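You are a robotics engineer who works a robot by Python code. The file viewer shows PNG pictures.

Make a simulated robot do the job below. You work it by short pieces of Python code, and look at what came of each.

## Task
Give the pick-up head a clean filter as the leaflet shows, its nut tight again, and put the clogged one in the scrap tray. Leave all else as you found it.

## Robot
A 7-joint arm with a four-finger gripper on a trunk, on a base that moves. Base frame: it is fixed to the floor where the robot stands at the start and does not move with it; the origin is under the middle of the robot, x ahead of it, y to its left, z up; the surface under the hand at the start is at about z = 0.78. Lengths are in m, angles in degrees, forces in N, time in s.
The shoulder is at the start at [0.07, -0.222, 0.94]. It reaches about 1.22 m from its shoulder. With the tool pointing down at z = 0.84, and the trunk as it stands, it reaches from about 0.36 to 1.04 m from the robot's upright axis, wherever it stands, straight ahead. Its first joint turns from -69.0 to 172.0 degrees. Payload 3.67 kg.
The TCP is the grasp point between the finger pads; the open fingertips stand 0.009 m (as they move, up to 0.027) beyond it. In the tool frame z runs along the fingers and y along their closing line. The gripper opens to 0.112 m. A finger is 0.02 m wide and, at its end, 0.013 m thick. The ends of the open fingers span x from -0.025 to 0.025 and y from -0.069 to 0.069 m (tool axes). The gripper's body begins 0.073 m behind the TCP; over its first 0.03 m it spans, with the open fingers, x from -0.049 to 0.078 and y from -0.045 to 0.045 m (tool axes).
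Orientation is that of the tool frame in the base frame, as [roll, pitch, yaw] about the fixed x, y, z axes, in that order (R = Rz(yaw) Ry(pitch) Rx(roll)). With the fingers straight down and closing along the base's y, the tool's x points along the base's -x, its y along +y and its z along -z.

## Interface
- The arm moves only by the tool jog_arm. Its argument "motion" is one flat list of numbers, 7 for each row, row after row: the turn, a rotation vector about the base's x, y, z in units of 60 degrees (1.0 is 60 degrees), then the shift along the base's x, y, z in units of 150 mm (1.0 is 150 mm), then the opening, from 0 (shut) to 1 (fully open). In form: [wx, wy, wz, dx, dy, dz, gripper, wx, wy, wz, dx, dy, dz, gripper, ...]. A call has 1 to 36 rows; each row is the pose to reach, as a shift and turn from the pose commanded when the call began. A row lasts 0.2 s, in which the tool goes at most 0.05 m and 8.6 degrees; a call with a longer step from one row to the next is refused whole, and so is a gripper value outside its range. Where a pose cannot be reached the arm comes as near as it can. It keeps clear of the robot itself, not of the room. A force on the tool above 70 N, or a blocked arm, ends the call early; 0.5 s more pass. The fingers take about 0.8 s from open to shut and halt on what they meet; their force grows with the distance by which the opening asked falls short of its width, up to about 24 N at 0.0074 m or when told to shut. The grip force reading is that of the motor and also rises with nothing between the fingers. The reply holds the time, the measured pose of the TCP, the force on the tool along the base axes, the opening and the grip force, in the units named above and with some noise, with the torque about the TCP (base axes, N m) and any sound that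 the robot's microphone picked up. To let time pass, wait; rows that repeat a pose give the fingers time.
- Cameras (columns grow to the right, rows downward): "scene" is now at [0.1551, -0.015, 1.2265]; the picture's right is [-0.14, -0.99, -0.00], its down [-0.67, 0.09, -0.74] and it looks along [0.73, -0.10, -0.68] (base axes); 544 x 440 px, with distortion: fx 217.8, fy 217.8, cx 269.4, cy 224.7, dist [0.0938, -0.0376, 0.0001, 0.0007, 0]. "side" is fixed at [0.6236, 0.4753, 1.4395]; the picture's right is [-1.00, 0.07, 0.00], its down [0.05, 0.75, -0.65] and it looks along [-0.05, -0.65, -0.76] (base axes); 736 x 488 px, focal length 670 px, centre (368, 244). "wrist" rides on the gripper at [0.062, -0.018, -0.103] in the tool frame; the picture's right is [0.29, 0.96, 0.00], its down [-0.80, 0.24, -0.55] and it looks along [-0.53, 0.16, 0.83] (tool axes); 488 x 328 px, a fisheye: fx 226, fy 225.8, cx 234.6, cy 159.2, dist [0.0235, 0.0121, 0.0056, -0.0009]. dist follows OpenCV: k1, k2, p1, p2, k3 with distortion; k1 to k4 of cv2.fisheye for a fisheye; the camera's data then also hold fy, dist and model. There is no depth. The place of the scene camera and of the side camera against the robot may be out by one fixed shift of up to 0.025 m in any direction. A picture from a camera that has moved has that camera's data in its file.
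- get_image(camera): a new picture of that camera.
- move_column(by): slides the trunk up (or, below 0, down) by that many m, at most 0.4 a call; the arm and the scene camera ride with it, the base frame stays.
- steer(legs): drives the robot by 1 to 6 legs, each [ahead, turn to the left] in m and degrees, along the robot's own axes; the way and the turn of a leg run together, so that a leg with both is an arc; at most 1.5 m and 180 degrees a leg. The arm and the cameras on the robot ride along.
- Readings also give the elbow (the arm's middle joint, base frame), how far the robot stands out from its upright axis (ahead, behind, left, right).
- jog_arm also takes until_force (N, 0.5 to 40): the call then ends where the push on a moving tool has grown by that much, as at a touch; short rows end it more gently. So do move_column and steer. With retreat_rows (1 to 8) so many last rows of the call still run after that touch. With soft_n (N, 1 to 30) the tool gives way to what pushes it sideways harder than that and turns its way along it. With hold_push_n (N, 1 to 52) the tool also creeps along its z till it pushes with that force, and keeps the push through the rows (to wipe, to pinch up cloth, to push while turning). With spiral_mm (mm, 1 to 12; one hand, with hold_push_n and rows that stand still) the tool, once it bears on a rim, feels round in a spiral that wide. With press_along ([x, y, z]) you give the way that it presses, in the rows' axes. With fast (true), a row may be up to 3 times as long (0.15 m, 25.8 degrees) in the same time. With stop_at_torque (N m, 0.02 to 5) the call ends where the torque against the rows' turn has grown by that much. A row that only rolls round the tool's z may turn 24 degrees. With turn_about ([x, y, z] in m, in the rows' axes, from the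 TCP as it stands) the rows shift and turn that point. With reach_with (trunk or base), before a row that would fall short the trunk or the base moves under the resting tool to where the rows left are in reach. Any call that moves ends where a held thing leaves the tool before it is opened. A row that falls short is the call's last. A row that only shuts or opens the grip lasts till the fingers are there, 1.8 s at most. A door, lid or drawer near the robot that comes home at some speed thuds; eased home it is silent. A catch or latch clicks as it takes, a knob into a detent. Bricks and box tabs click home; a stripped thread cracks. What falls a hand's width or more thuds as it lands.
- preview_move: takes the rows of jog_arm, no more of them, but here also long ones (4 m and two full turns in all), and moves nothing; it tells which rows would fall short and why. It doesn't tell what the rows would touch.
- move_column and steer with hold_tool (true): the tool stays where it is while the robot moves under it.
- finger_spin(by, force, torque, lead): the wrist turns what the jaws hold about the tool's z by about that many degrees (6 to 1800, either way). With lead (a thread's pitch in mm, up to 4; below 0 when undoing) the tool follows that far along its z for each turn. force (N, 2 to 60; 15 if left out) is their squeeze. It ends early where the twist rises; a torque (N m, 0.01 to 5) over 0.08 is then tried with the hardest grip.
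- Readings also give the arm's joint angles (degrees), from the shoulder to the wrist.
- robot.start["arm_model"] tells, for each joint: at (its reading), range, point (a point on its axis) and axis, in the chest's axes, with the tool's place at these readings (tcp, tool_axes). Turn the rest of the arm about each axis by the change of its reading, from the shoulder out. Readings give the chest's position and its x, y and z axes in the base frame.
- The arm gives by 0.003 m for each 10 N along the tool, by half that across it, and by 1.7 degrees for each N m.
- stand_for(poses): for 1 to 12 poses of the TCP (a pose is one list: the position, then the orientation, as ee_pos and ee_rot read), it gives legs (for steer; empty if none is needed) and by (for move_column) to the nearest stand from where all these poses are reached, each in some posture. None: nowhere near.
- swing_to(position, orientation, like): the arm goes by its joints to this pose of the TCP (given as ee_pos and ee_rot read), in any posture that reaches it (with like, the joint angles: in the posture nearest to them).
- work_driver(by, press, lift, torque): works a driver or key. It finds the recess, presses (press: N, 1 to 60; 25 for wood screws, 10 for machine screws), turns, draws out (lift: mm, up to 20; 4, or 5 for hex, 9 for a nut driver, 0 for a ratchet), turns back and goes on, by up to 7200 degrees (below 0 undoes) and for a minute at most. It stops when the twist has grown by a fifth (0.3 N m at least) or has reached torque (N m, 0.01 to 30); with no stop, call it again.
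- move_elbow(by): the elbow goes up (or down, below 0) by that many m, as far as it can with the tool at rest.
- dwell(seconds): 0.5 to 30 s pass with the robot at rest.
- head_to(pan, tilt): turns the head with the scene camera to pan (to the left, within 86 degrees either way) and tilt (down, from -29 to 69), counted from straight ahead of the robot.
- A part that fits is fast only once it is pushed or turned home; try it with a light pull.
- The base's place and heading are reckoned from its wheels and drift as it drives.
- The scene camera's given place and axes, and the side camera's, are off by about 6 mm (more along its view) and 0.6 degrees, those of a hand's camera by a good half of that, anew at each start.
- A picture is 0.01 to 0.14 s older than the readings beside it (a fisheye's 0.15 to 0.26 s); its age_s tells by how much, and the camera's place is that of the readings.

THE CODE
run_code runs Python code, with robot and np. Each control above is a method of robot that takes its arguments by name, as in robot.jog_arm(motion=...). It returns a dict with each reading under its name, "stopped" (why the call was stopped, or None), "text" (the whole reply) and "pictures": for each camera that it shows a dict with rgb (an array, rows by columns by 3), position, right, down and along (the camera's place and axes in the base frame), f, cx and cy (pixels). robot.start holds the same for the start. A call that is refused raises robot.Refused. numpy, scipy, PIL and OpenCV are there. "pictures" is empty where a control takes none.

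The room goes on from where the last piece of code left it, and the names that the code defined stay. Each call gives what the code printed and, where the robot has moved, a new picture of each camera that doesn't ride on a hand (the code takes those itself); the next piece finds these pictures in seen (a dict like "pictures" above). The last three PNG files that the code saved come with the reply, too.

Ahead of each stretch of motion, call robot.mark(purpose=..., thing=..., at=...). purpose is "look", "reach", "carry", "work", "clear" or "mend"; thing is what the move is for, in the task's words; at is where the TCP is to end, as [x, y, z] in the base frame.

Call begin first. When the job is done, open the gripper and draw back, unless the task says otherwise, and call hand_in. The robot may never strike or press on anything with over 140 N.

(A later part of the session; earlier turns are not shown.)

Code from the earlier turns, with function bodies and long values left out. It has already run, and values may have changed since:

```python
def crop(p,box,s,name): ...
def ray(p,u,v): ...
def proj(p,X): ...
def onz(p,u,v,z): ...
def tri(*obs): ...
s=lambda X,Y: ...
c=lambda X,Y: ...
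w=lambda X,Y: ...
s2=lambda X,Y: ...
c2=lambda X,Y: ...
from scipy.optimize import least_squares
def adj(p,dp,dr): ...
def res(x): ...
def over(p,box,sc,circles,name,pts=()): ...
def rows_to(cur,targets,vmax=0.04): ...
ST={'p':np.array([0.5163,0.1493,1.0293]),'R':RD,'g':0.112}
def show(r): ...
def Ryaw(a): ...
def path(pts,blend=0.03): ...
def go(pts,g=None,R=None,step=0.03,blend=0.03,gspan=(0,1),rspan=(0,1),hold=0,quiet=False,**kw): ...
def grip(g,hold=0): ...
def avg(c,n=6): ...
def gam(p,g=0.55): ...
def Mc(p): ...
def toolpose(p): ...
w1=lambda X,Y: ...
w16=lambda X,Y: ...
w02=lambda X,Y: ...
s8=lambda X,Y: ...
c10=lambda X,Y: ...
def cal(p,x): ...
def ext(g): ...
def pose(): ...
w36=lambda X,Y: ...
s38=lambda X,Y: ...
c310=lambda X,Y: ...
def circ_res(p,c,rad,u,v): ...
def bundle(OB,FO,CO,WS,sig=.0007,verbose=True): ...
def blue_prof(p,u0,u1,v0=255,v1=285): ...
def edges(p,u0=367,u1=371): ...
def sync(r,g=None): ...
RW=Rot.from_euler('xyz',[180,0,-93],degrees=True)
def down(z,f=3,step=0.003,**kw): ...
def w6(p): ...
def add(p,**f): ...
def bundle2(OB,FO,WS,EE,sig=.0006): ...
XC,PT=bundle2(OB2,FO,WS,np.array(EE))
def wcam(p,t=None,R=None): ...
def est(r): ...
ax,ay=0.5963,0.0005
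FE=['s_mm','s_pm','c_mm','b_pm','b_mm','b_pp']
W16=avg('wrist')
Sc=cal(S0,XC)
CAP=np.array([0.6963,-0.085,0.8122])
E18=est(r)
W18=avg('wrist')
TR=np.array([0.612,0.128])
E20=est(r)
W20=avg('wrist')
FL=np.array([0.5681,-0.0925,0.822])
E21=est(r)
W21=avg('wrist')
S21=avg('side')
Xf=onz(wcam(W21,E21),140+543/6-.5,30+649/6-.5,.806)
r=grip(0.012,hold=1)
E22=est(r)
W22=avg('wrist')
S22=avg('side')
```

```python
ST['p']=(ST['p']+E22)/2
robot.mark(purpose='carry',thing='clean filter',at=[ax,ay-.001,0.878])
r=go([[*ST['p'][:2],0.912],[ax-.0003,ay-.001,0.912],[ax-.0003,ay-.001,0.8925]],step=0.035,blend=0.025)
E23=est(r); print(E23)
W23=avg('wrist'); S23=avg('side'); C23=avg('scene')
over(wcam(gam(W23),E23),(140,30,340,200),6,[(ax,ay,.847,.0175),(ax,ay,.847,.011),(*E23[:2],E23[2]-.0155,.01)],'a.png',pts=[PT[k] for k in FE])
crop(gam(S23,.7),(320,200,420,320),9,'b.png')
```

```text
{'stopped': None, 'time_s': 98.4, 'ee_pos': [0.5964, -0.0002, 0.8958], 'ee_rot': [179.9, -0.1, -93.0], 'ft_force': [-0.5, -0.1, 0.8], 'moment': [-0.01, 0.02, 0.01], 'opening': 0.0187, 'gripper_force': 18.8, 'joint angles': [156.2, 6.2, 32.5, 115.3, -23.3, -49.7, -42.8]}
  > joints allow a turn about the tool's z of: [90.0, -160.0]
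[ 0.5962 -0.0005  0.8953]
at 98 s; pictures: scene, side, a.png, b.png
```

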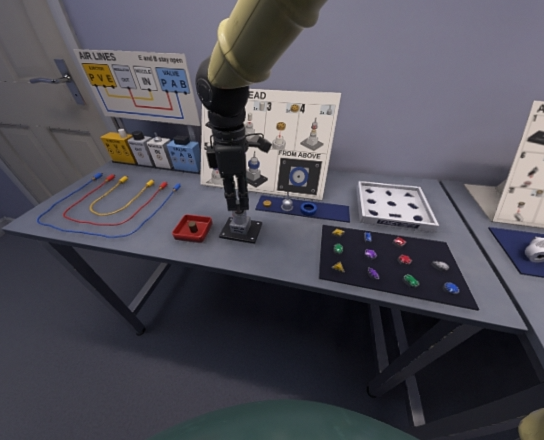

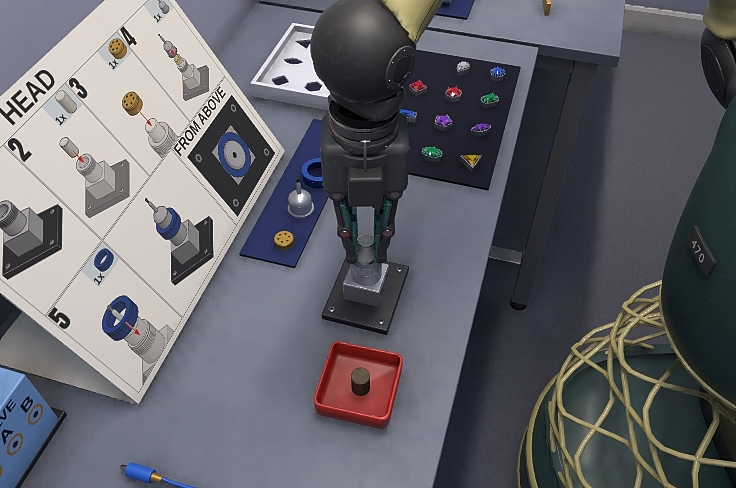

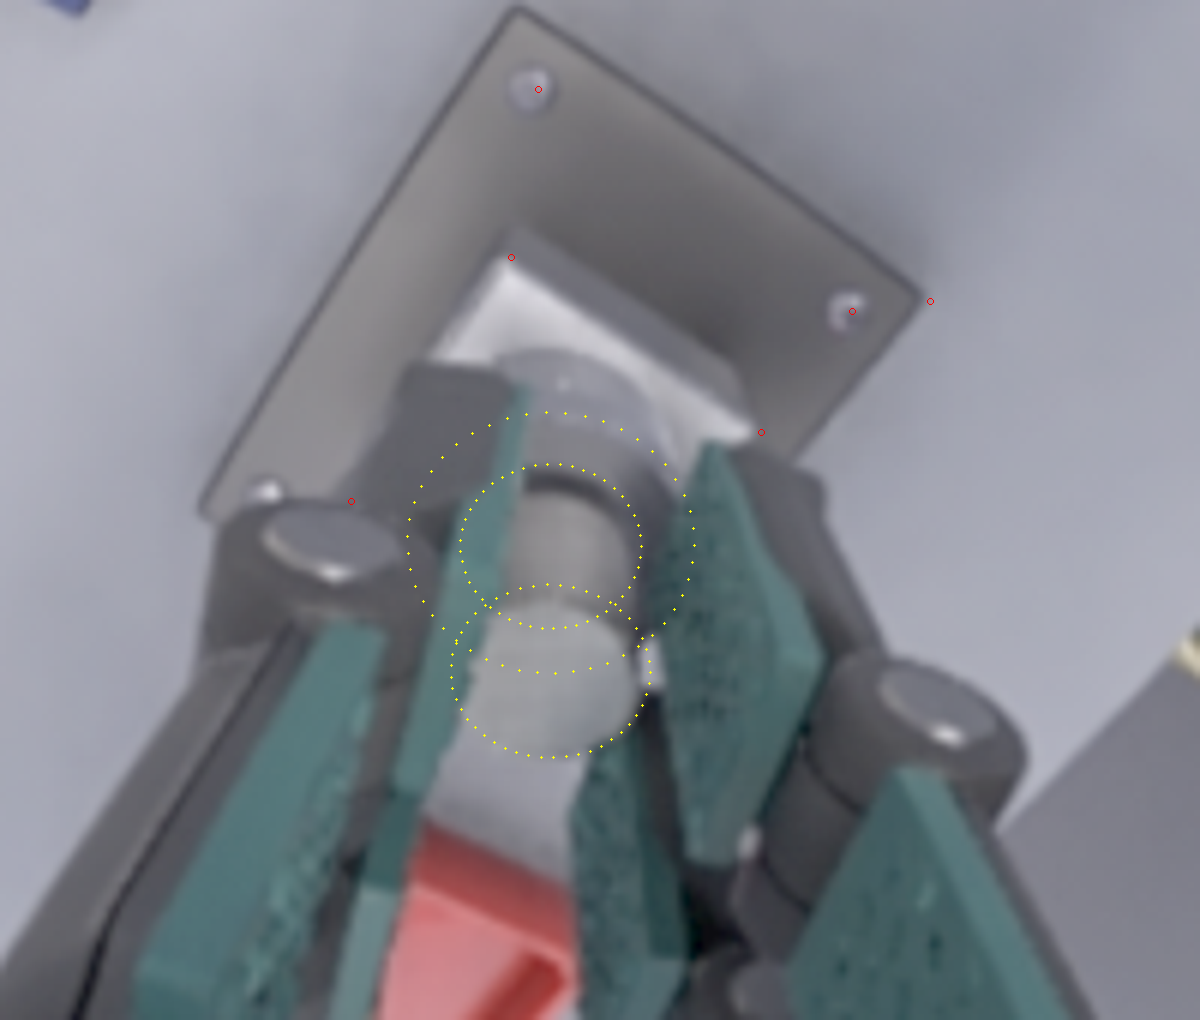

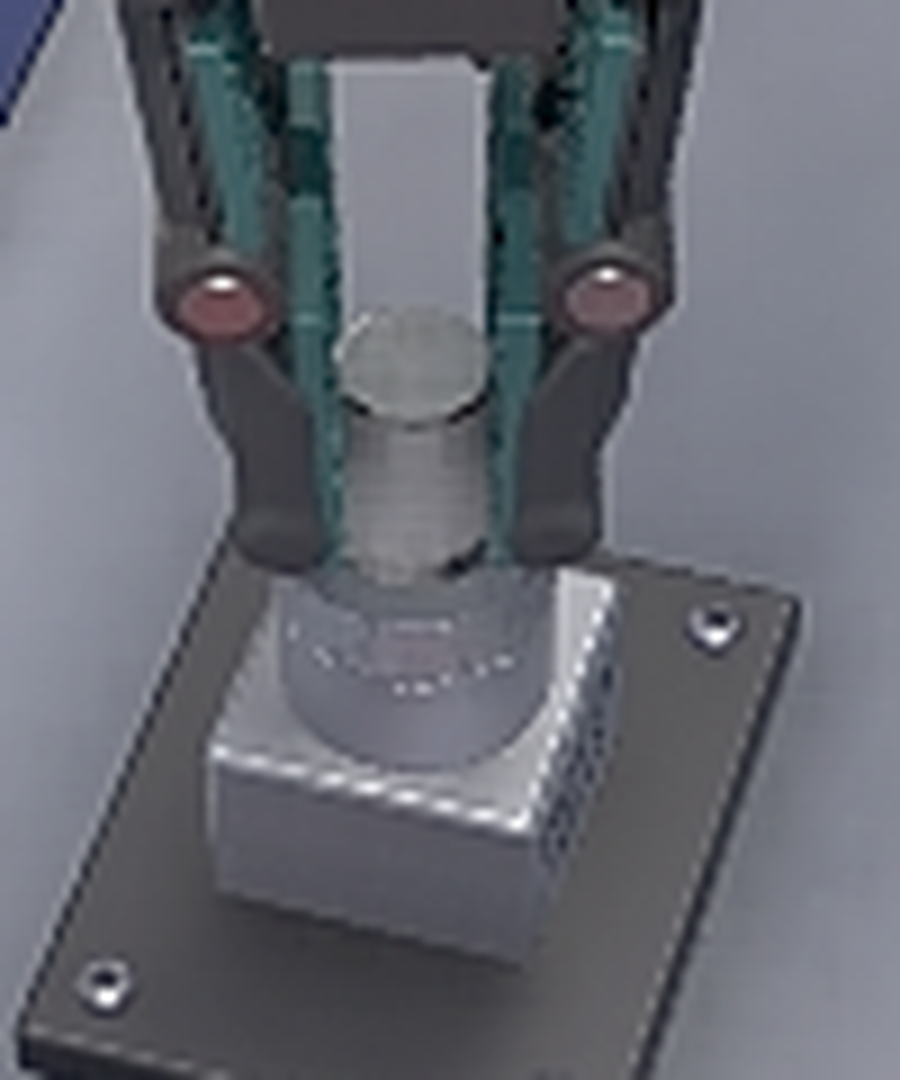

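```python
def vfix(W,E,obs,box=(140,30),sc=6):
    X=np.array([PT[k] for k in obs]); uv=np.array([[box[0]+a/sc-.5,box[1]+b/sc-.5] for a,b in obs.values()])
    f=lambda t:np.r_[((proj(wcam(W,t),X)-uv)/.4).ravel(),(t-E)/.0008]
    return least_squares(f,E,x_scale=.001).x
t=vfix(W23,E23,dict(s_pm=(532,90),s_mm=(847,311),c_mm=(926,299),b_pm=(509,258)))
Xf=tri((wcam(W23,t),140+541/6-.5,30+680/6-.5),(Sc,320+414/9,200+365/9))[0]; print(t,Xf)
# old filter in its seat, measured in the same way
print(tri((wcam(W18,E18),140+458/5-.5,30+560/5-.5),(Sc,320+417/9,200+437/9))[0])
ST['p']=t.copy()
if np.hypot(Xf[0]-ax,Xf[1]-ay)<0.0011:
    r=down(0.872,3.0,step=0.0015); E24=est(r); print(E24)
    W24=avg('wrist'); S24=avg('side')
    over(wcam(gam(W24),E24),(140,30,340,200),5,[(ax,ay,.847,.0175),(ax,ay,.847,.011),(*E24[:2],E24[2]-.0155,.01)],'a.png',pts=[PT[k] for k in FE])
    crop(gam(S24,.7),(320,200,420,320),9,'b.png')
```

```text
[ 0.5956 -0.0006  0.8956] [0.5961 0.0016 0.8776]
[ 0.596  -0.0001  0.8621]
at 98 s; pictures: none, as the robot has not moved
```

```python
def down(z,f=3,step=0.002,dxy=(0,0),**kw):
    n=int(np.ceil(abs(ST['p'][2]-z)/step)); dz=z-ST['p'][2]
    rows=[[0,0,0,dxy[0]/.15,dxy[1]/.15,dz*i/n/.15,ST['g']/.112] for i in range(1,n+1)]
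    r=robot.jog_arm(motion=[float(v) for row in rows for v in row],until_force=f,**kw)
    ST['p']=np.array([*(ST['p'][:2]+dxy),r['ee_pos'][2] if r['stopped'] else z]); show(r); return r
r=down(0.873,3.0,step=0.0015,dxy=(0.0001,-0.0012)); E24=est(r); print(E24)
W24=avg('wrist'); S24=avg('side')
over(wcam(gam(W24),E24),(140,30,340,200),6,[(ax,ay,.847,.0175),(ax,ay,.847,.011),(ax,ay,.862,.01)],'a.png',pts=[PT[k] for k in FE])
crop(gam(S24,.7),(320,200,420,320),9,'b.png')
```

```text
{'stopped': "stopped in row 5: the force on the tool changed by as much as was asked; the commanded pose now lies on the row's line, as far along as the tool got", 'time_s': 99.8, 'ee_pos': [0.5968, -0.0015, 0.8902], 'ee_rot': [179.9, 0.0, -93.0], 'ft_force': [0.1, 1.0, 1.6], 'moment': [0.02, 0.01, 0.01], 'opening': 0.0187, 'gripper_force': 19.3, 'joint angles': [155.9, 6.2, 32.3, 115.5, -23.5, -49.2, -42.9]}
  > joints allow a turn about the tool's z of: [90.0, -160.0]
  > stopped in row 5: the force on the tool changed by as much as was asked; the commanded pose now lies on the row's line, as far along as the tool got
[ 0.5966 -0.0017  0.8905]
at 100 s; pictures: scene, side, a.png, b.png
```

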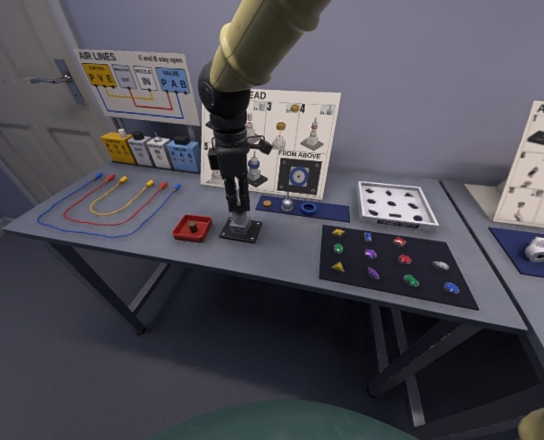

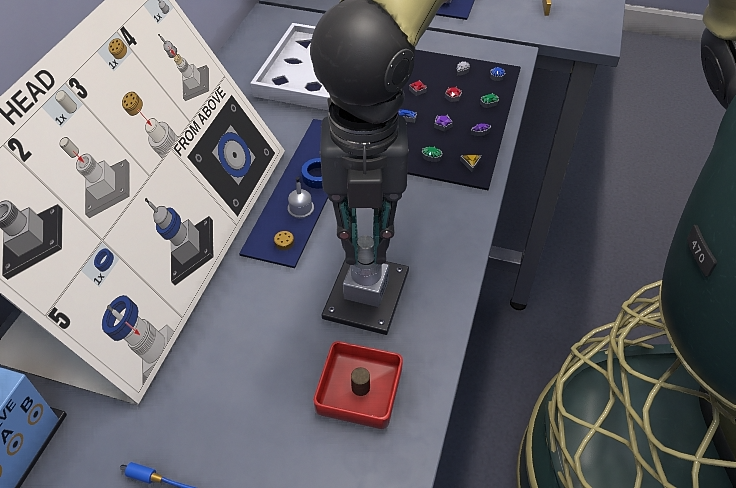

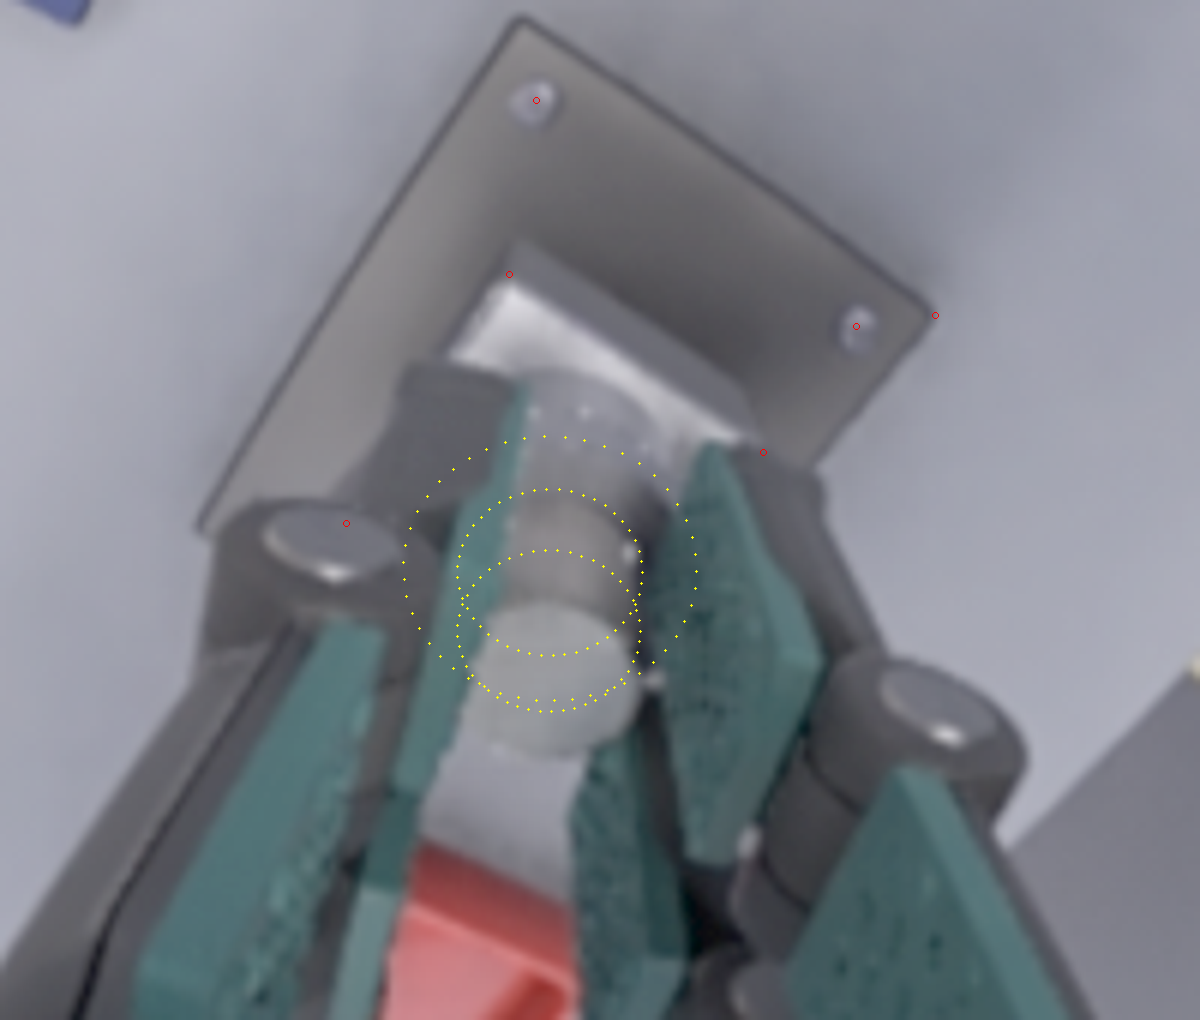

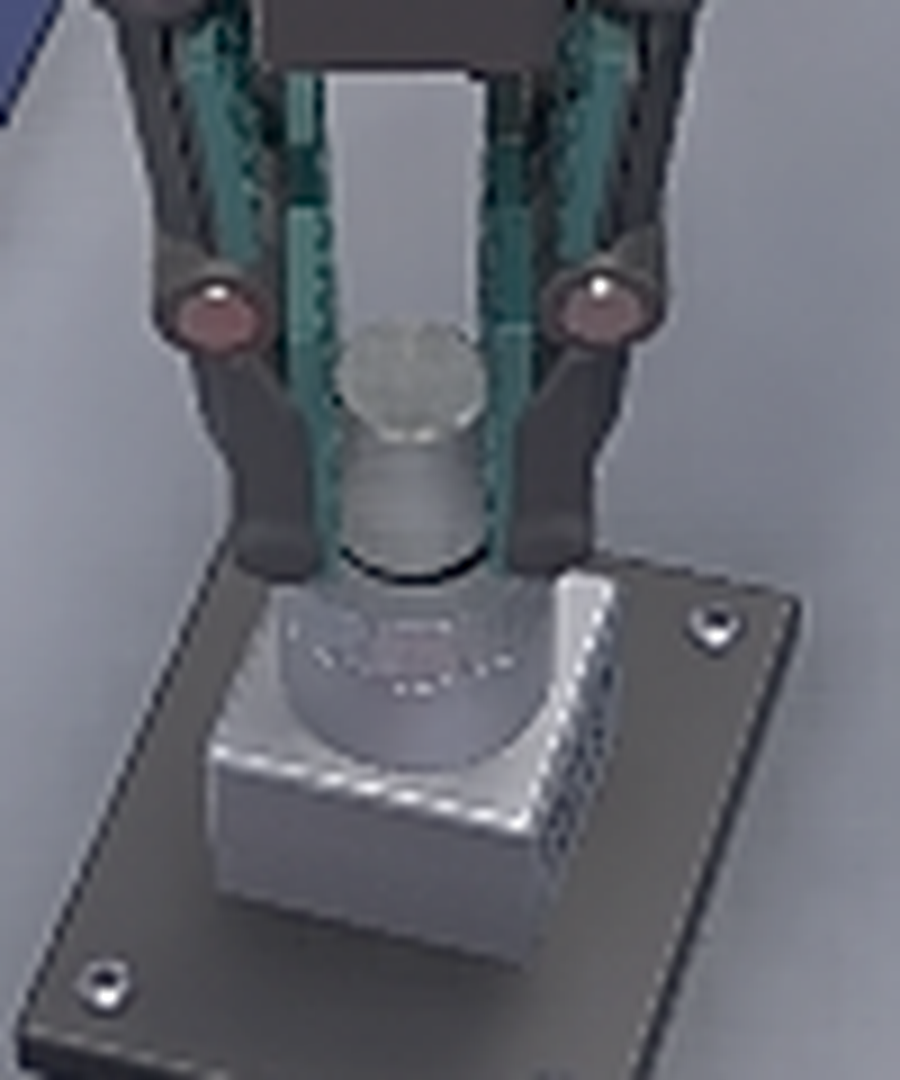

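```python
r=go(ST['p']+[-0.0002,0.0012,0.0003],hold=2); print(est(r))
r=down(0.874,3.0,step=0.0015); E24=est(r); print(E24)
W24=avg('wrist'); S24=avg('side')
over(wcam(gam(W24),E24),(140,30,340,200),6,[(ax,ay,.847,.0175),(ax,ay,.862,.01)],'a.png',pts=[PT[k] for k in FE])
crop(gam(S24,.7),(320,200,420,320),9,'b.png')
```

```text
{'stopped': None, 'time_s': 100.5, 'ee_pos': [0.5964, -0.0007, 0.8912], 'ee_rot': [179.9, -0.1, -93.0], 'ft_force': [-0.2, 0.2, -0.7], 'moment': [-0.02, -0.03, -0.02], 'opening': 0.0187, 'gripper_force': 18.9, 'joint angles': [155.9, 6.2, 32.3, 115.4, -23.4, -49.3, -42.9]}
  > mean force: [-0.22, 0.23, 0.3]
  > joints allow a turn about the tool's z of: [90.0, -160.0]
[ 0.5959 -0.0017  0.8913]
{'stopped': "stopped in row 3: the force on the tool changed by as much as was asked; the commanded pose now lies on the row's line, as far along as the tool got", 'time_s': 101.5, 'ee_pos': [0.5962, -0.0009, 0.8895], 'ee_rot': [179.9, -0.1, -93.0], 'ft_force': [-0.2, -0.4, 0.1], 'moment': [0.02, 0.02, 0.01], 'opening': 0.0187, 'gripper_force': 18.7, 'joint angles': [155.9, 6.1, 32.3, 115.5, -23.5, -49.2, -42.8]}
  > joints allow a turn about the tool's z of: [90.0, -160.0]
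  > stopped in row 3: the force on the tool changed by as much as was asked; the commanded pose now lies on the row's line, as far along as the tool got
[ 0.5963 -0.0015  0.8898]
at 102 s; pictures: scene, side, a.png, b.png
```

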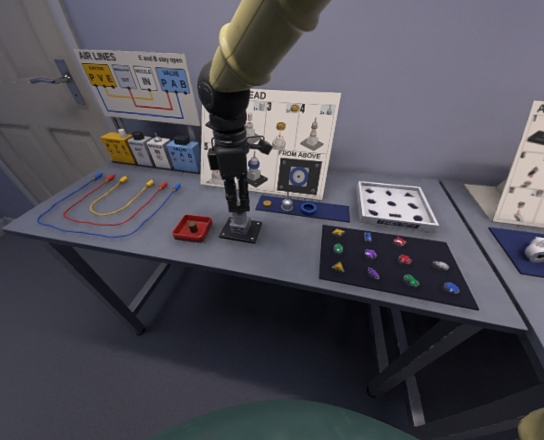

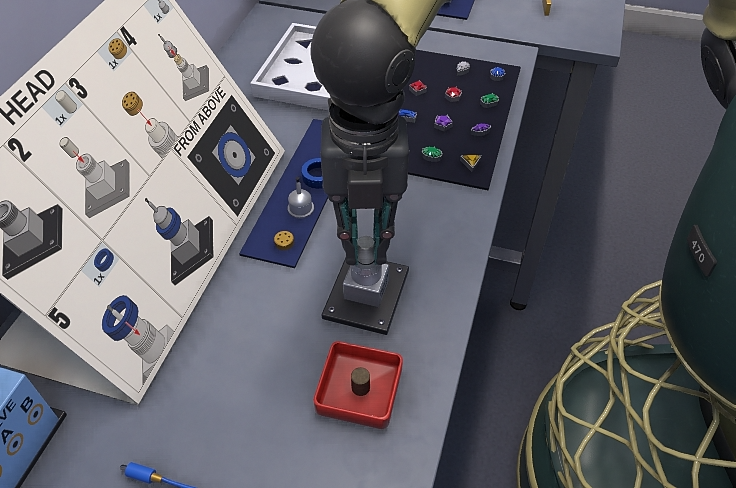

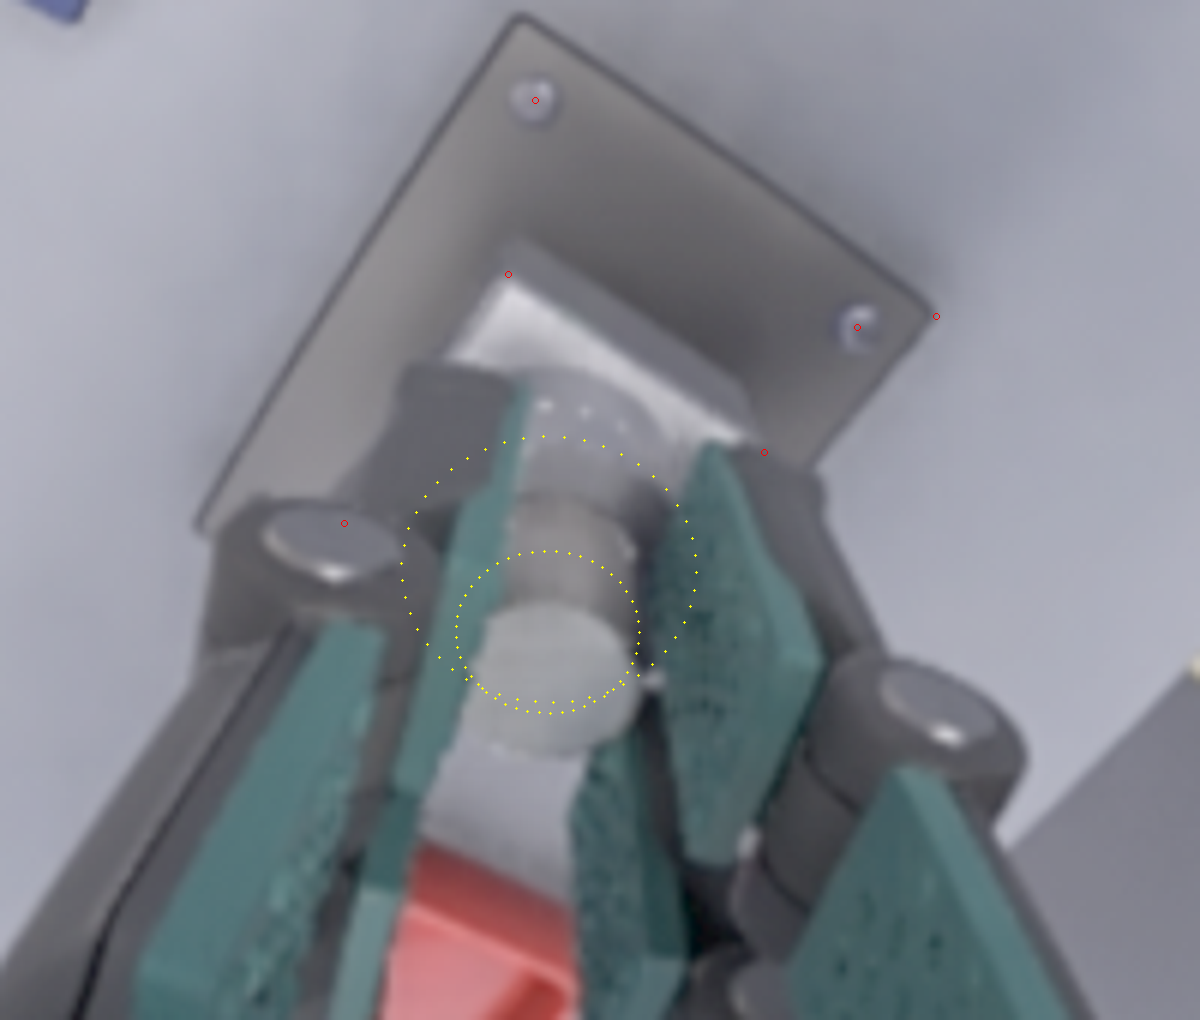

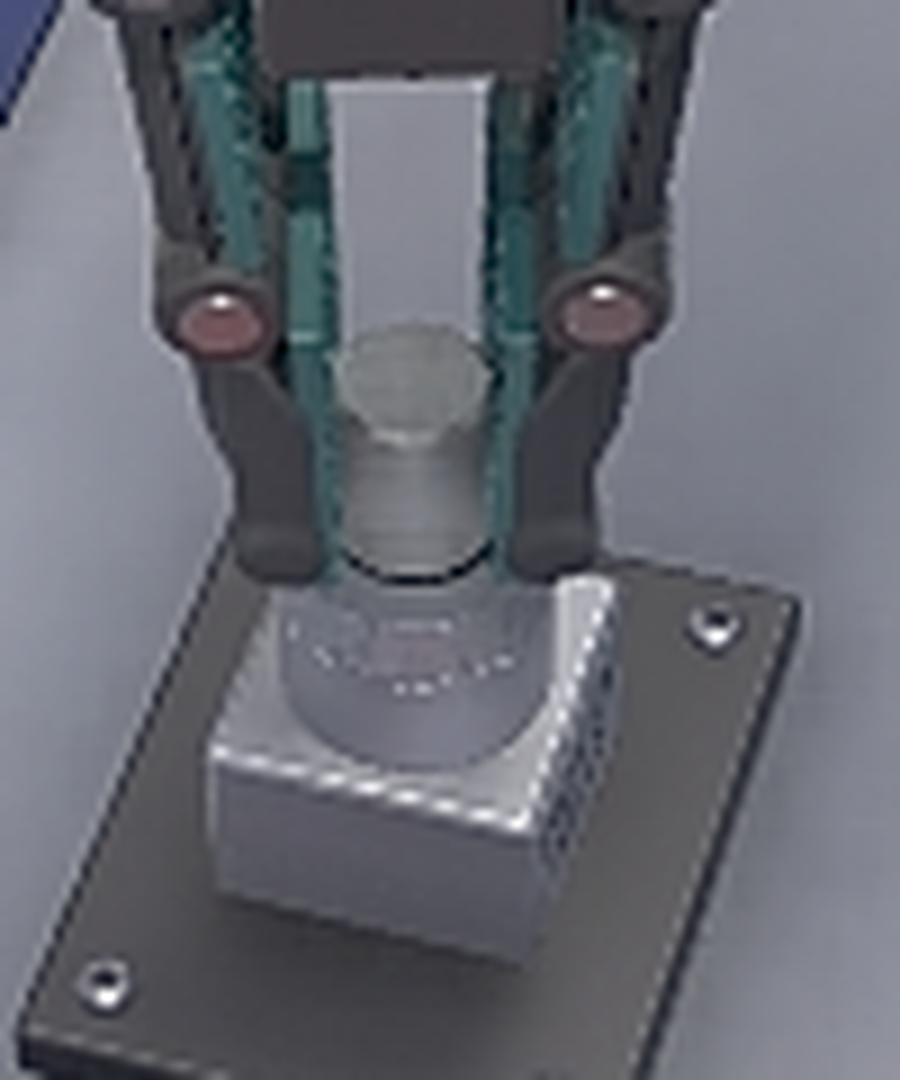

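```python
r=down(0.874,4.5,step=0.0012,dxy=(0,0.0011)); E24=est(r); print(E24)
W24=avg('wrist'); S24=avg('side')
over(wcam(gam(W24),E24),(140,30,340,200),6,[(ax,ay,.847,.0175),(ax,ay,.862,.01)],'a.png',pts=[PT[k] for k in FE])
crop(gam(S24,.7),(320,200,420,320),9,'b.png')
```

```text
{'stopped': "stopped in row 11: the force on the tool changed by as much as was asked; the commanded pose now lies on the row's line, as far along as the tool got", 'time_s': 104.2, 'ee_pos': [0.5961, 0.0003, 0.8789], 'ee_rot': [180.0, -0.1, -93.0], 'ft_force': [1.1, -3.0, 0.0], 'moment': [-0.07, -0.03, -0.02], 'opening': 0.0183, 'gripper_force': 19.2, 'joint angles': [155.3, 5.6, 32.1, 115.9, -23.7, -48.0, -42.5]}
  > joints allow a turn about the tool's z of: [90.0, -160.0]
  > stopped in row 11: the force on the tool changed by as much as was asked; the commanded pose now lies on the row's line, as far along as the tool got
[ 0.5964 -0.0004  0.8794]
at 104 s; pictures: scene, side, a.png, b.png
```

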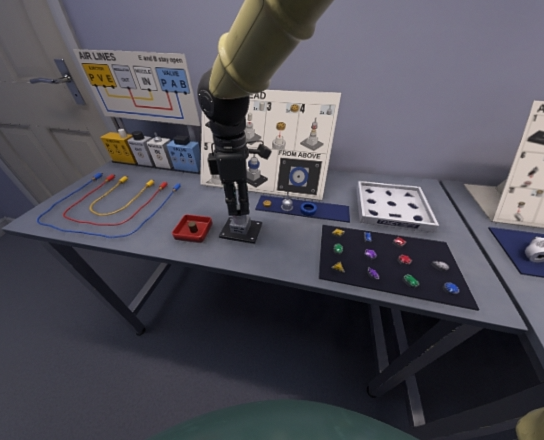

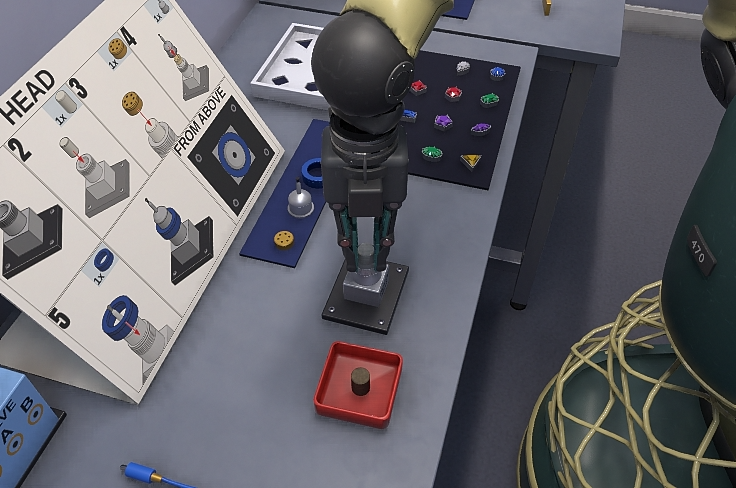

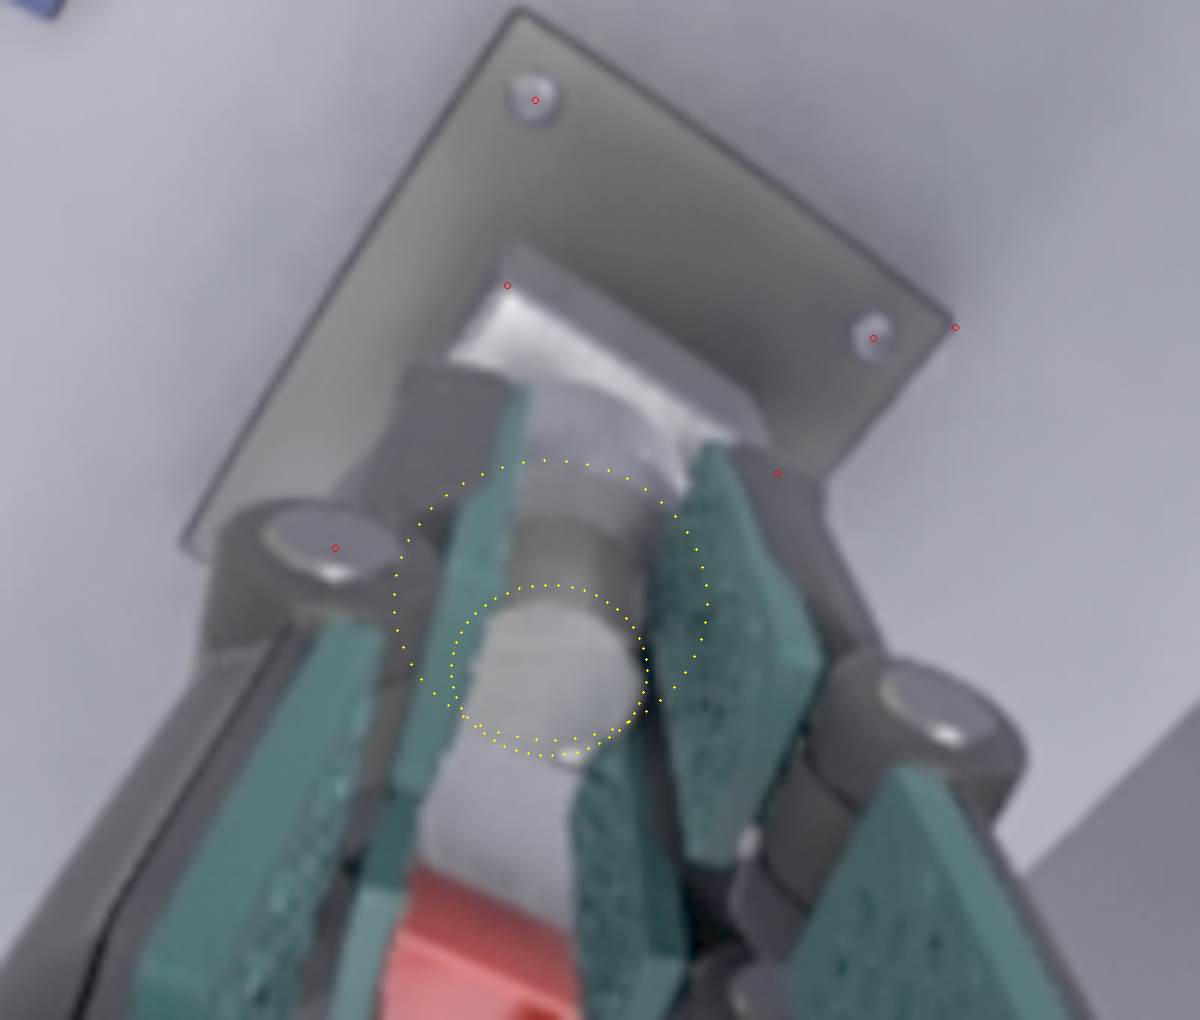

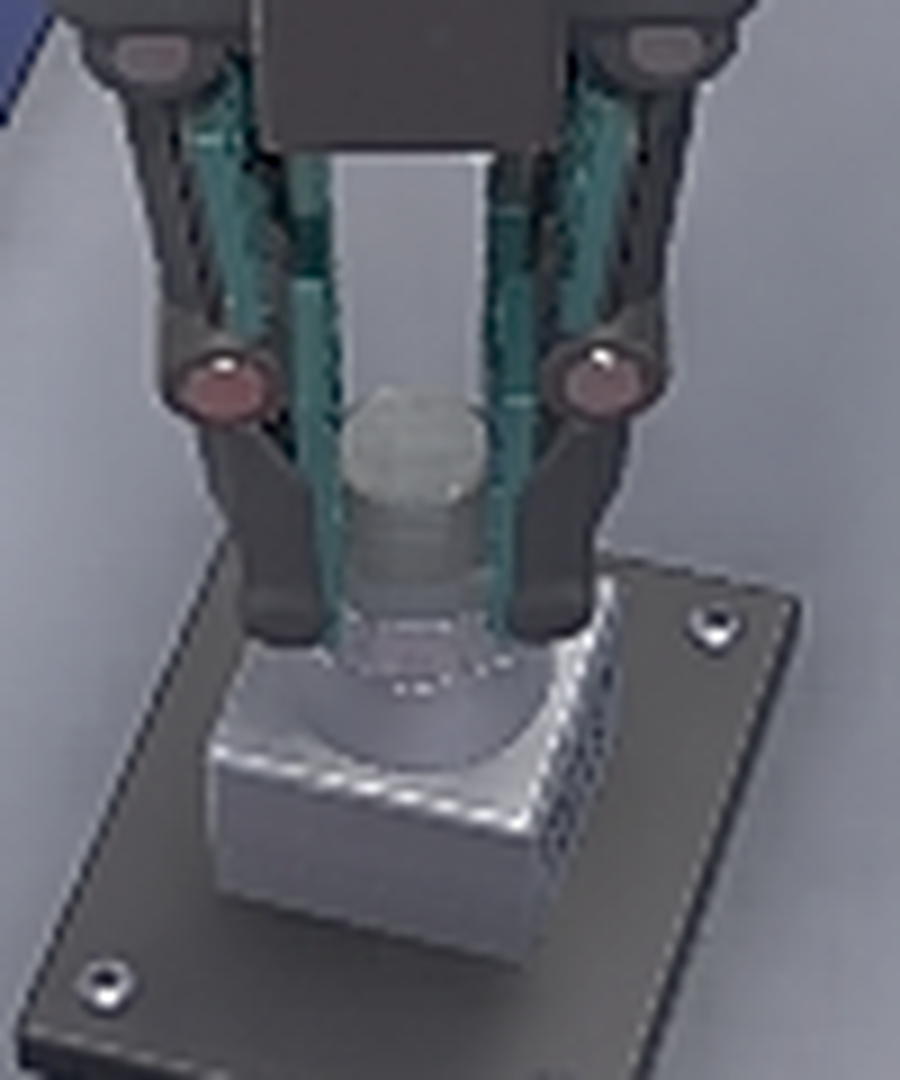

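```python
Xf=tri((wcam(W24,E24),140+543/6-.5,30+680/6-.5),(Sc,320+413/9,200+446/9))[0]; print(Xf)
assert Xf[2]<0.863
ST['p']=np.array([0.5962,0.0,0.8794])
robot.mark(purpose='clear',thing='clean filter',at=[ax,ay,0.91])
r=go(ST['p'],g=0.034,quiet=True)
robot.mark(purpose='reach',thing='brass filter cap',at=list(CAP))
r=go([[0.5962,0,0.918],[*CAP[:2],0.885],[*CAP[:2],0.8128]],g=0.038,gspan=(0.3,0.7),step=0.04,blend=0.025)
E25=est(r); print(E25)
W25=avg('wrist'); S25=avg('side')
over(wcam(gam(W25,.8),E25),(140,30,340,200),6,[(*E25[:2],.7935,.0123)],'a.png')
crop(gam(S25,.7),(235,160,335,270),8,'b.png')
over(cal(gam(S25,1),XC),(335,212,400,305),12,[(ax,ay,.847,.0172),(ax,ay,.862,.0098)],'c.png')
```

```text
[0.5966 0.0013 0.8621]
{'stopped': None, 'time_s': 106.9, 'ee_pos': [0.697, -0.087, 0.8132], 'ee_rot': [179.9, 0.0, -93.1], 'ft_force': [0.4, -0.1, 0.8], 'moment': [-0.02, 0.0, -0.01], 'opening': 0.0364, 'gripper_force': 0.0, 'joint angles': [145.2, 9.4, 24.0, 107.9, -29.6, -46.1, -49.9]}
  > joints allow a turn about the tool's z of: [120.0, -150.0]
[ 0.6966 -0.0869  0.8133]
at 107 s; pictures: scene, side, a.png, b.png, c.png
```

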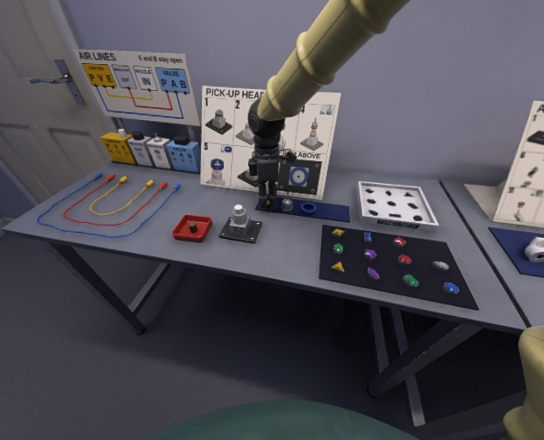

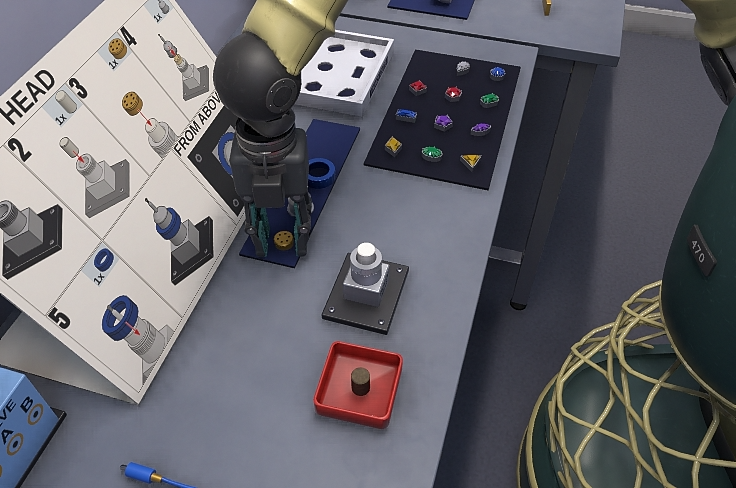

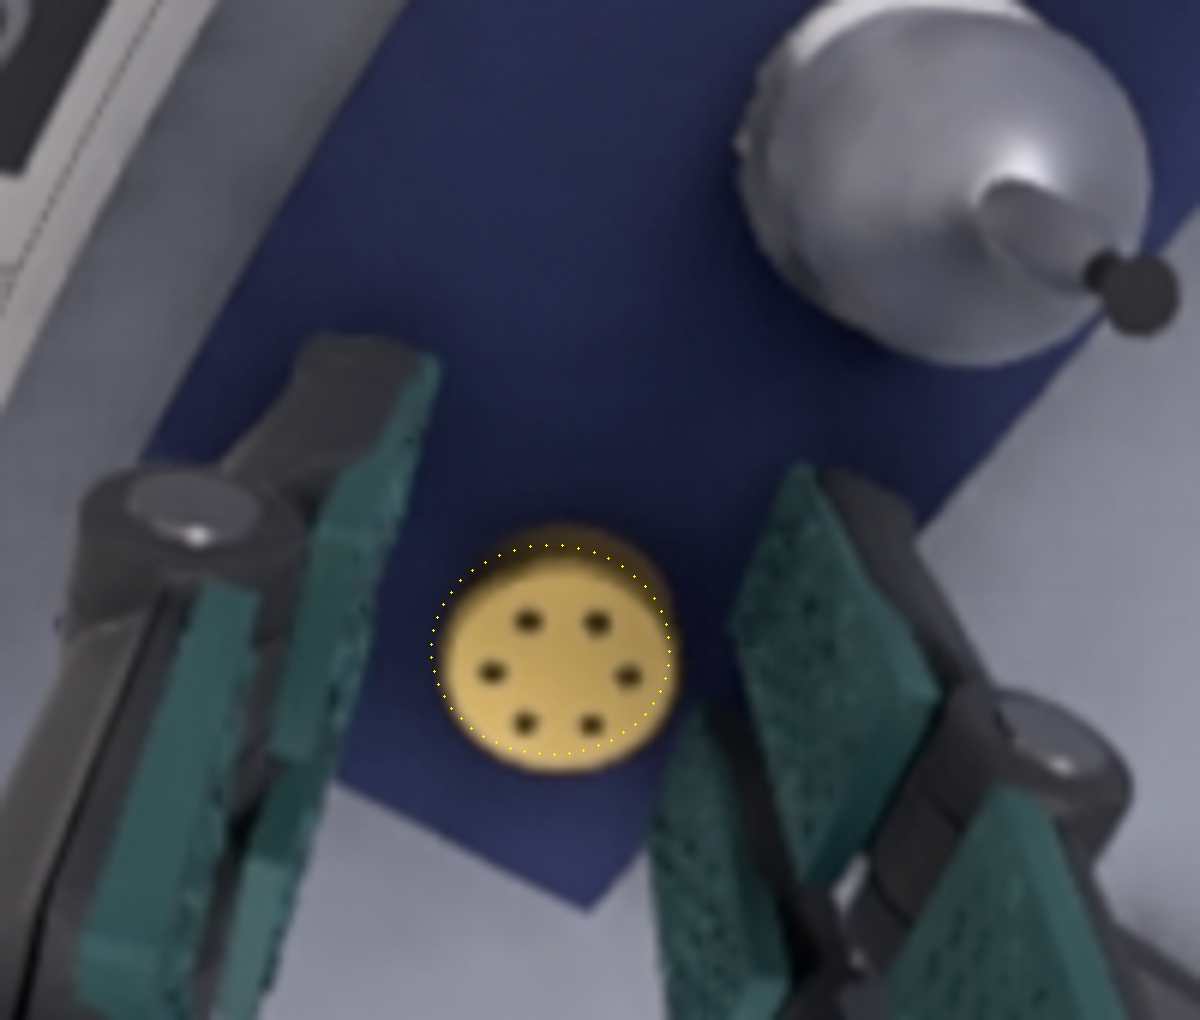

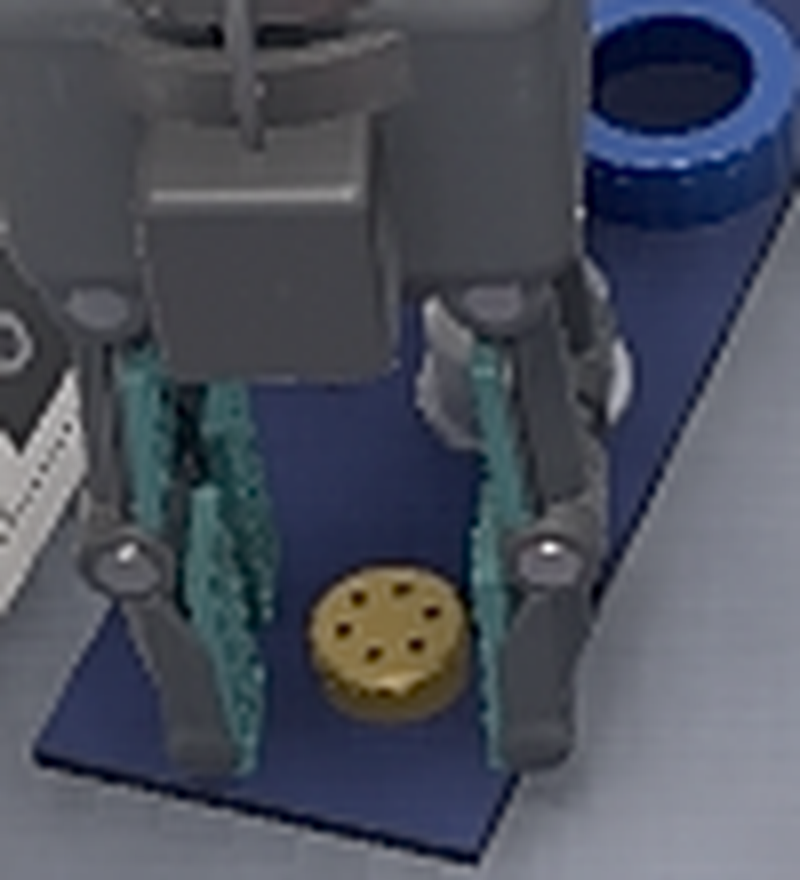

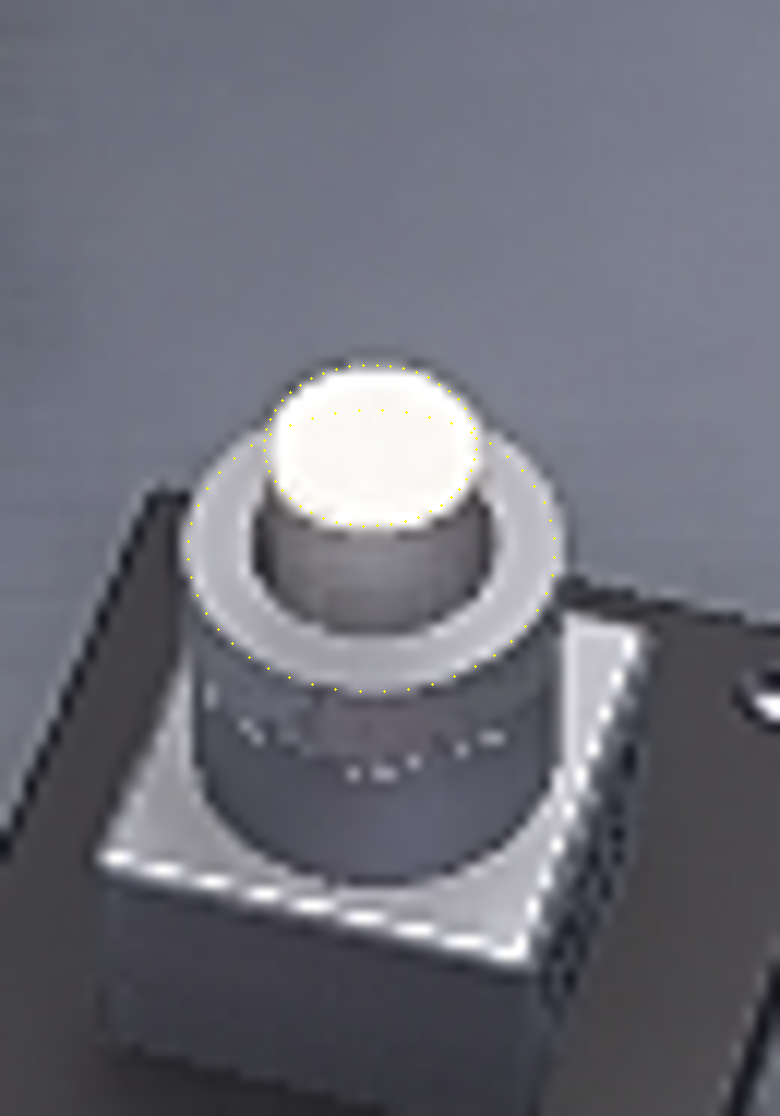

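```python
Xc=onz(wcam(W25,E25),140+560/6-.5,30+673/6-.5,.794); Xr=onz(wcam(W16,CAP),140+457/5-.5,30+552/5-.5,.794); d=(Xc-E25)-(Xr-CAP); print(Xc-E25,Xr-CAP)
ST['p']=E25.copy()
r=go([*(E25+d)[:2],0.8125],g=0.030,quiet=True)
r=grip(0.016,hold=1); E26=est(r); print(E26)
assert 0.021<r['opening']<0.0245
ST['p']=(ST['p']+E26)/2
robot.mark(purpose='carry',thing='brass filter cap',at=[ax,ay,0.885])
r=go([[*ST['p'][:2],0.89],[ax,ay,0.925],[ax,ay,0.896]],step=0.035,blend=0.025)
E27=est(r); print(E27)
W27=avg('wrist'); S27=avg('side')
over(wcam(gam(W27),E27),(140,30,340,200),6,[(ax,ay,.847,.0175),(ax,ay,.862,.01)],'a.png',pts=[PT[k] for k in FE])
crop(gam(S27,.7),(320,200,420,320),9,'b.png')
```

```text
[-0.0014  0.0017 -0.0193] [ 0.0002  0.0001 -0.0182]
{'stopped': None, 'time_s': 108.5, 'ee_pos': [0.6934, -0.0842, 0.8126], 'ee_rot': [179.8, 0.1, -93.1], 'ft_force': [-0.1, -0.6, 0.3], 'moment': [0.0, 0.02, -0.03], 'opening': 0.0222, 'gripper_force': 17.1, 'joint angles': [145.4, 9.4, 24.1, 108.2, -29.6, -46.0, -49.8]}
  > mean force: [-0.31, 0.05, 0.76]
  > joints allow a turn about the tool's z of: [120.0, -150.0]
[ 0.6941 -0.0851  0.8124]
{'stopped': None, 'time_s': 110.8, 'ee_pos': [0.5974, 0.0024, 0.8943], 'ee_rot': [179.8, 0.1, -93.1], 'ft_force': [-0.2, 0.6, 0.1], 'moment': [-0.03, 0.0, -0.01], 'opening': 0.0222, 'gripper_force': 16.7, 'joint angles': [156.3, 5.7, 32.3, 115.2, -22.6, -49.4, -43.3]}
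  > joints allow a turn about the tool's z of: [90.0, -160.0]
[0.5972 0.0015 0.8946]
at 111 s; pictures: scene, side, a.png, b.png
```

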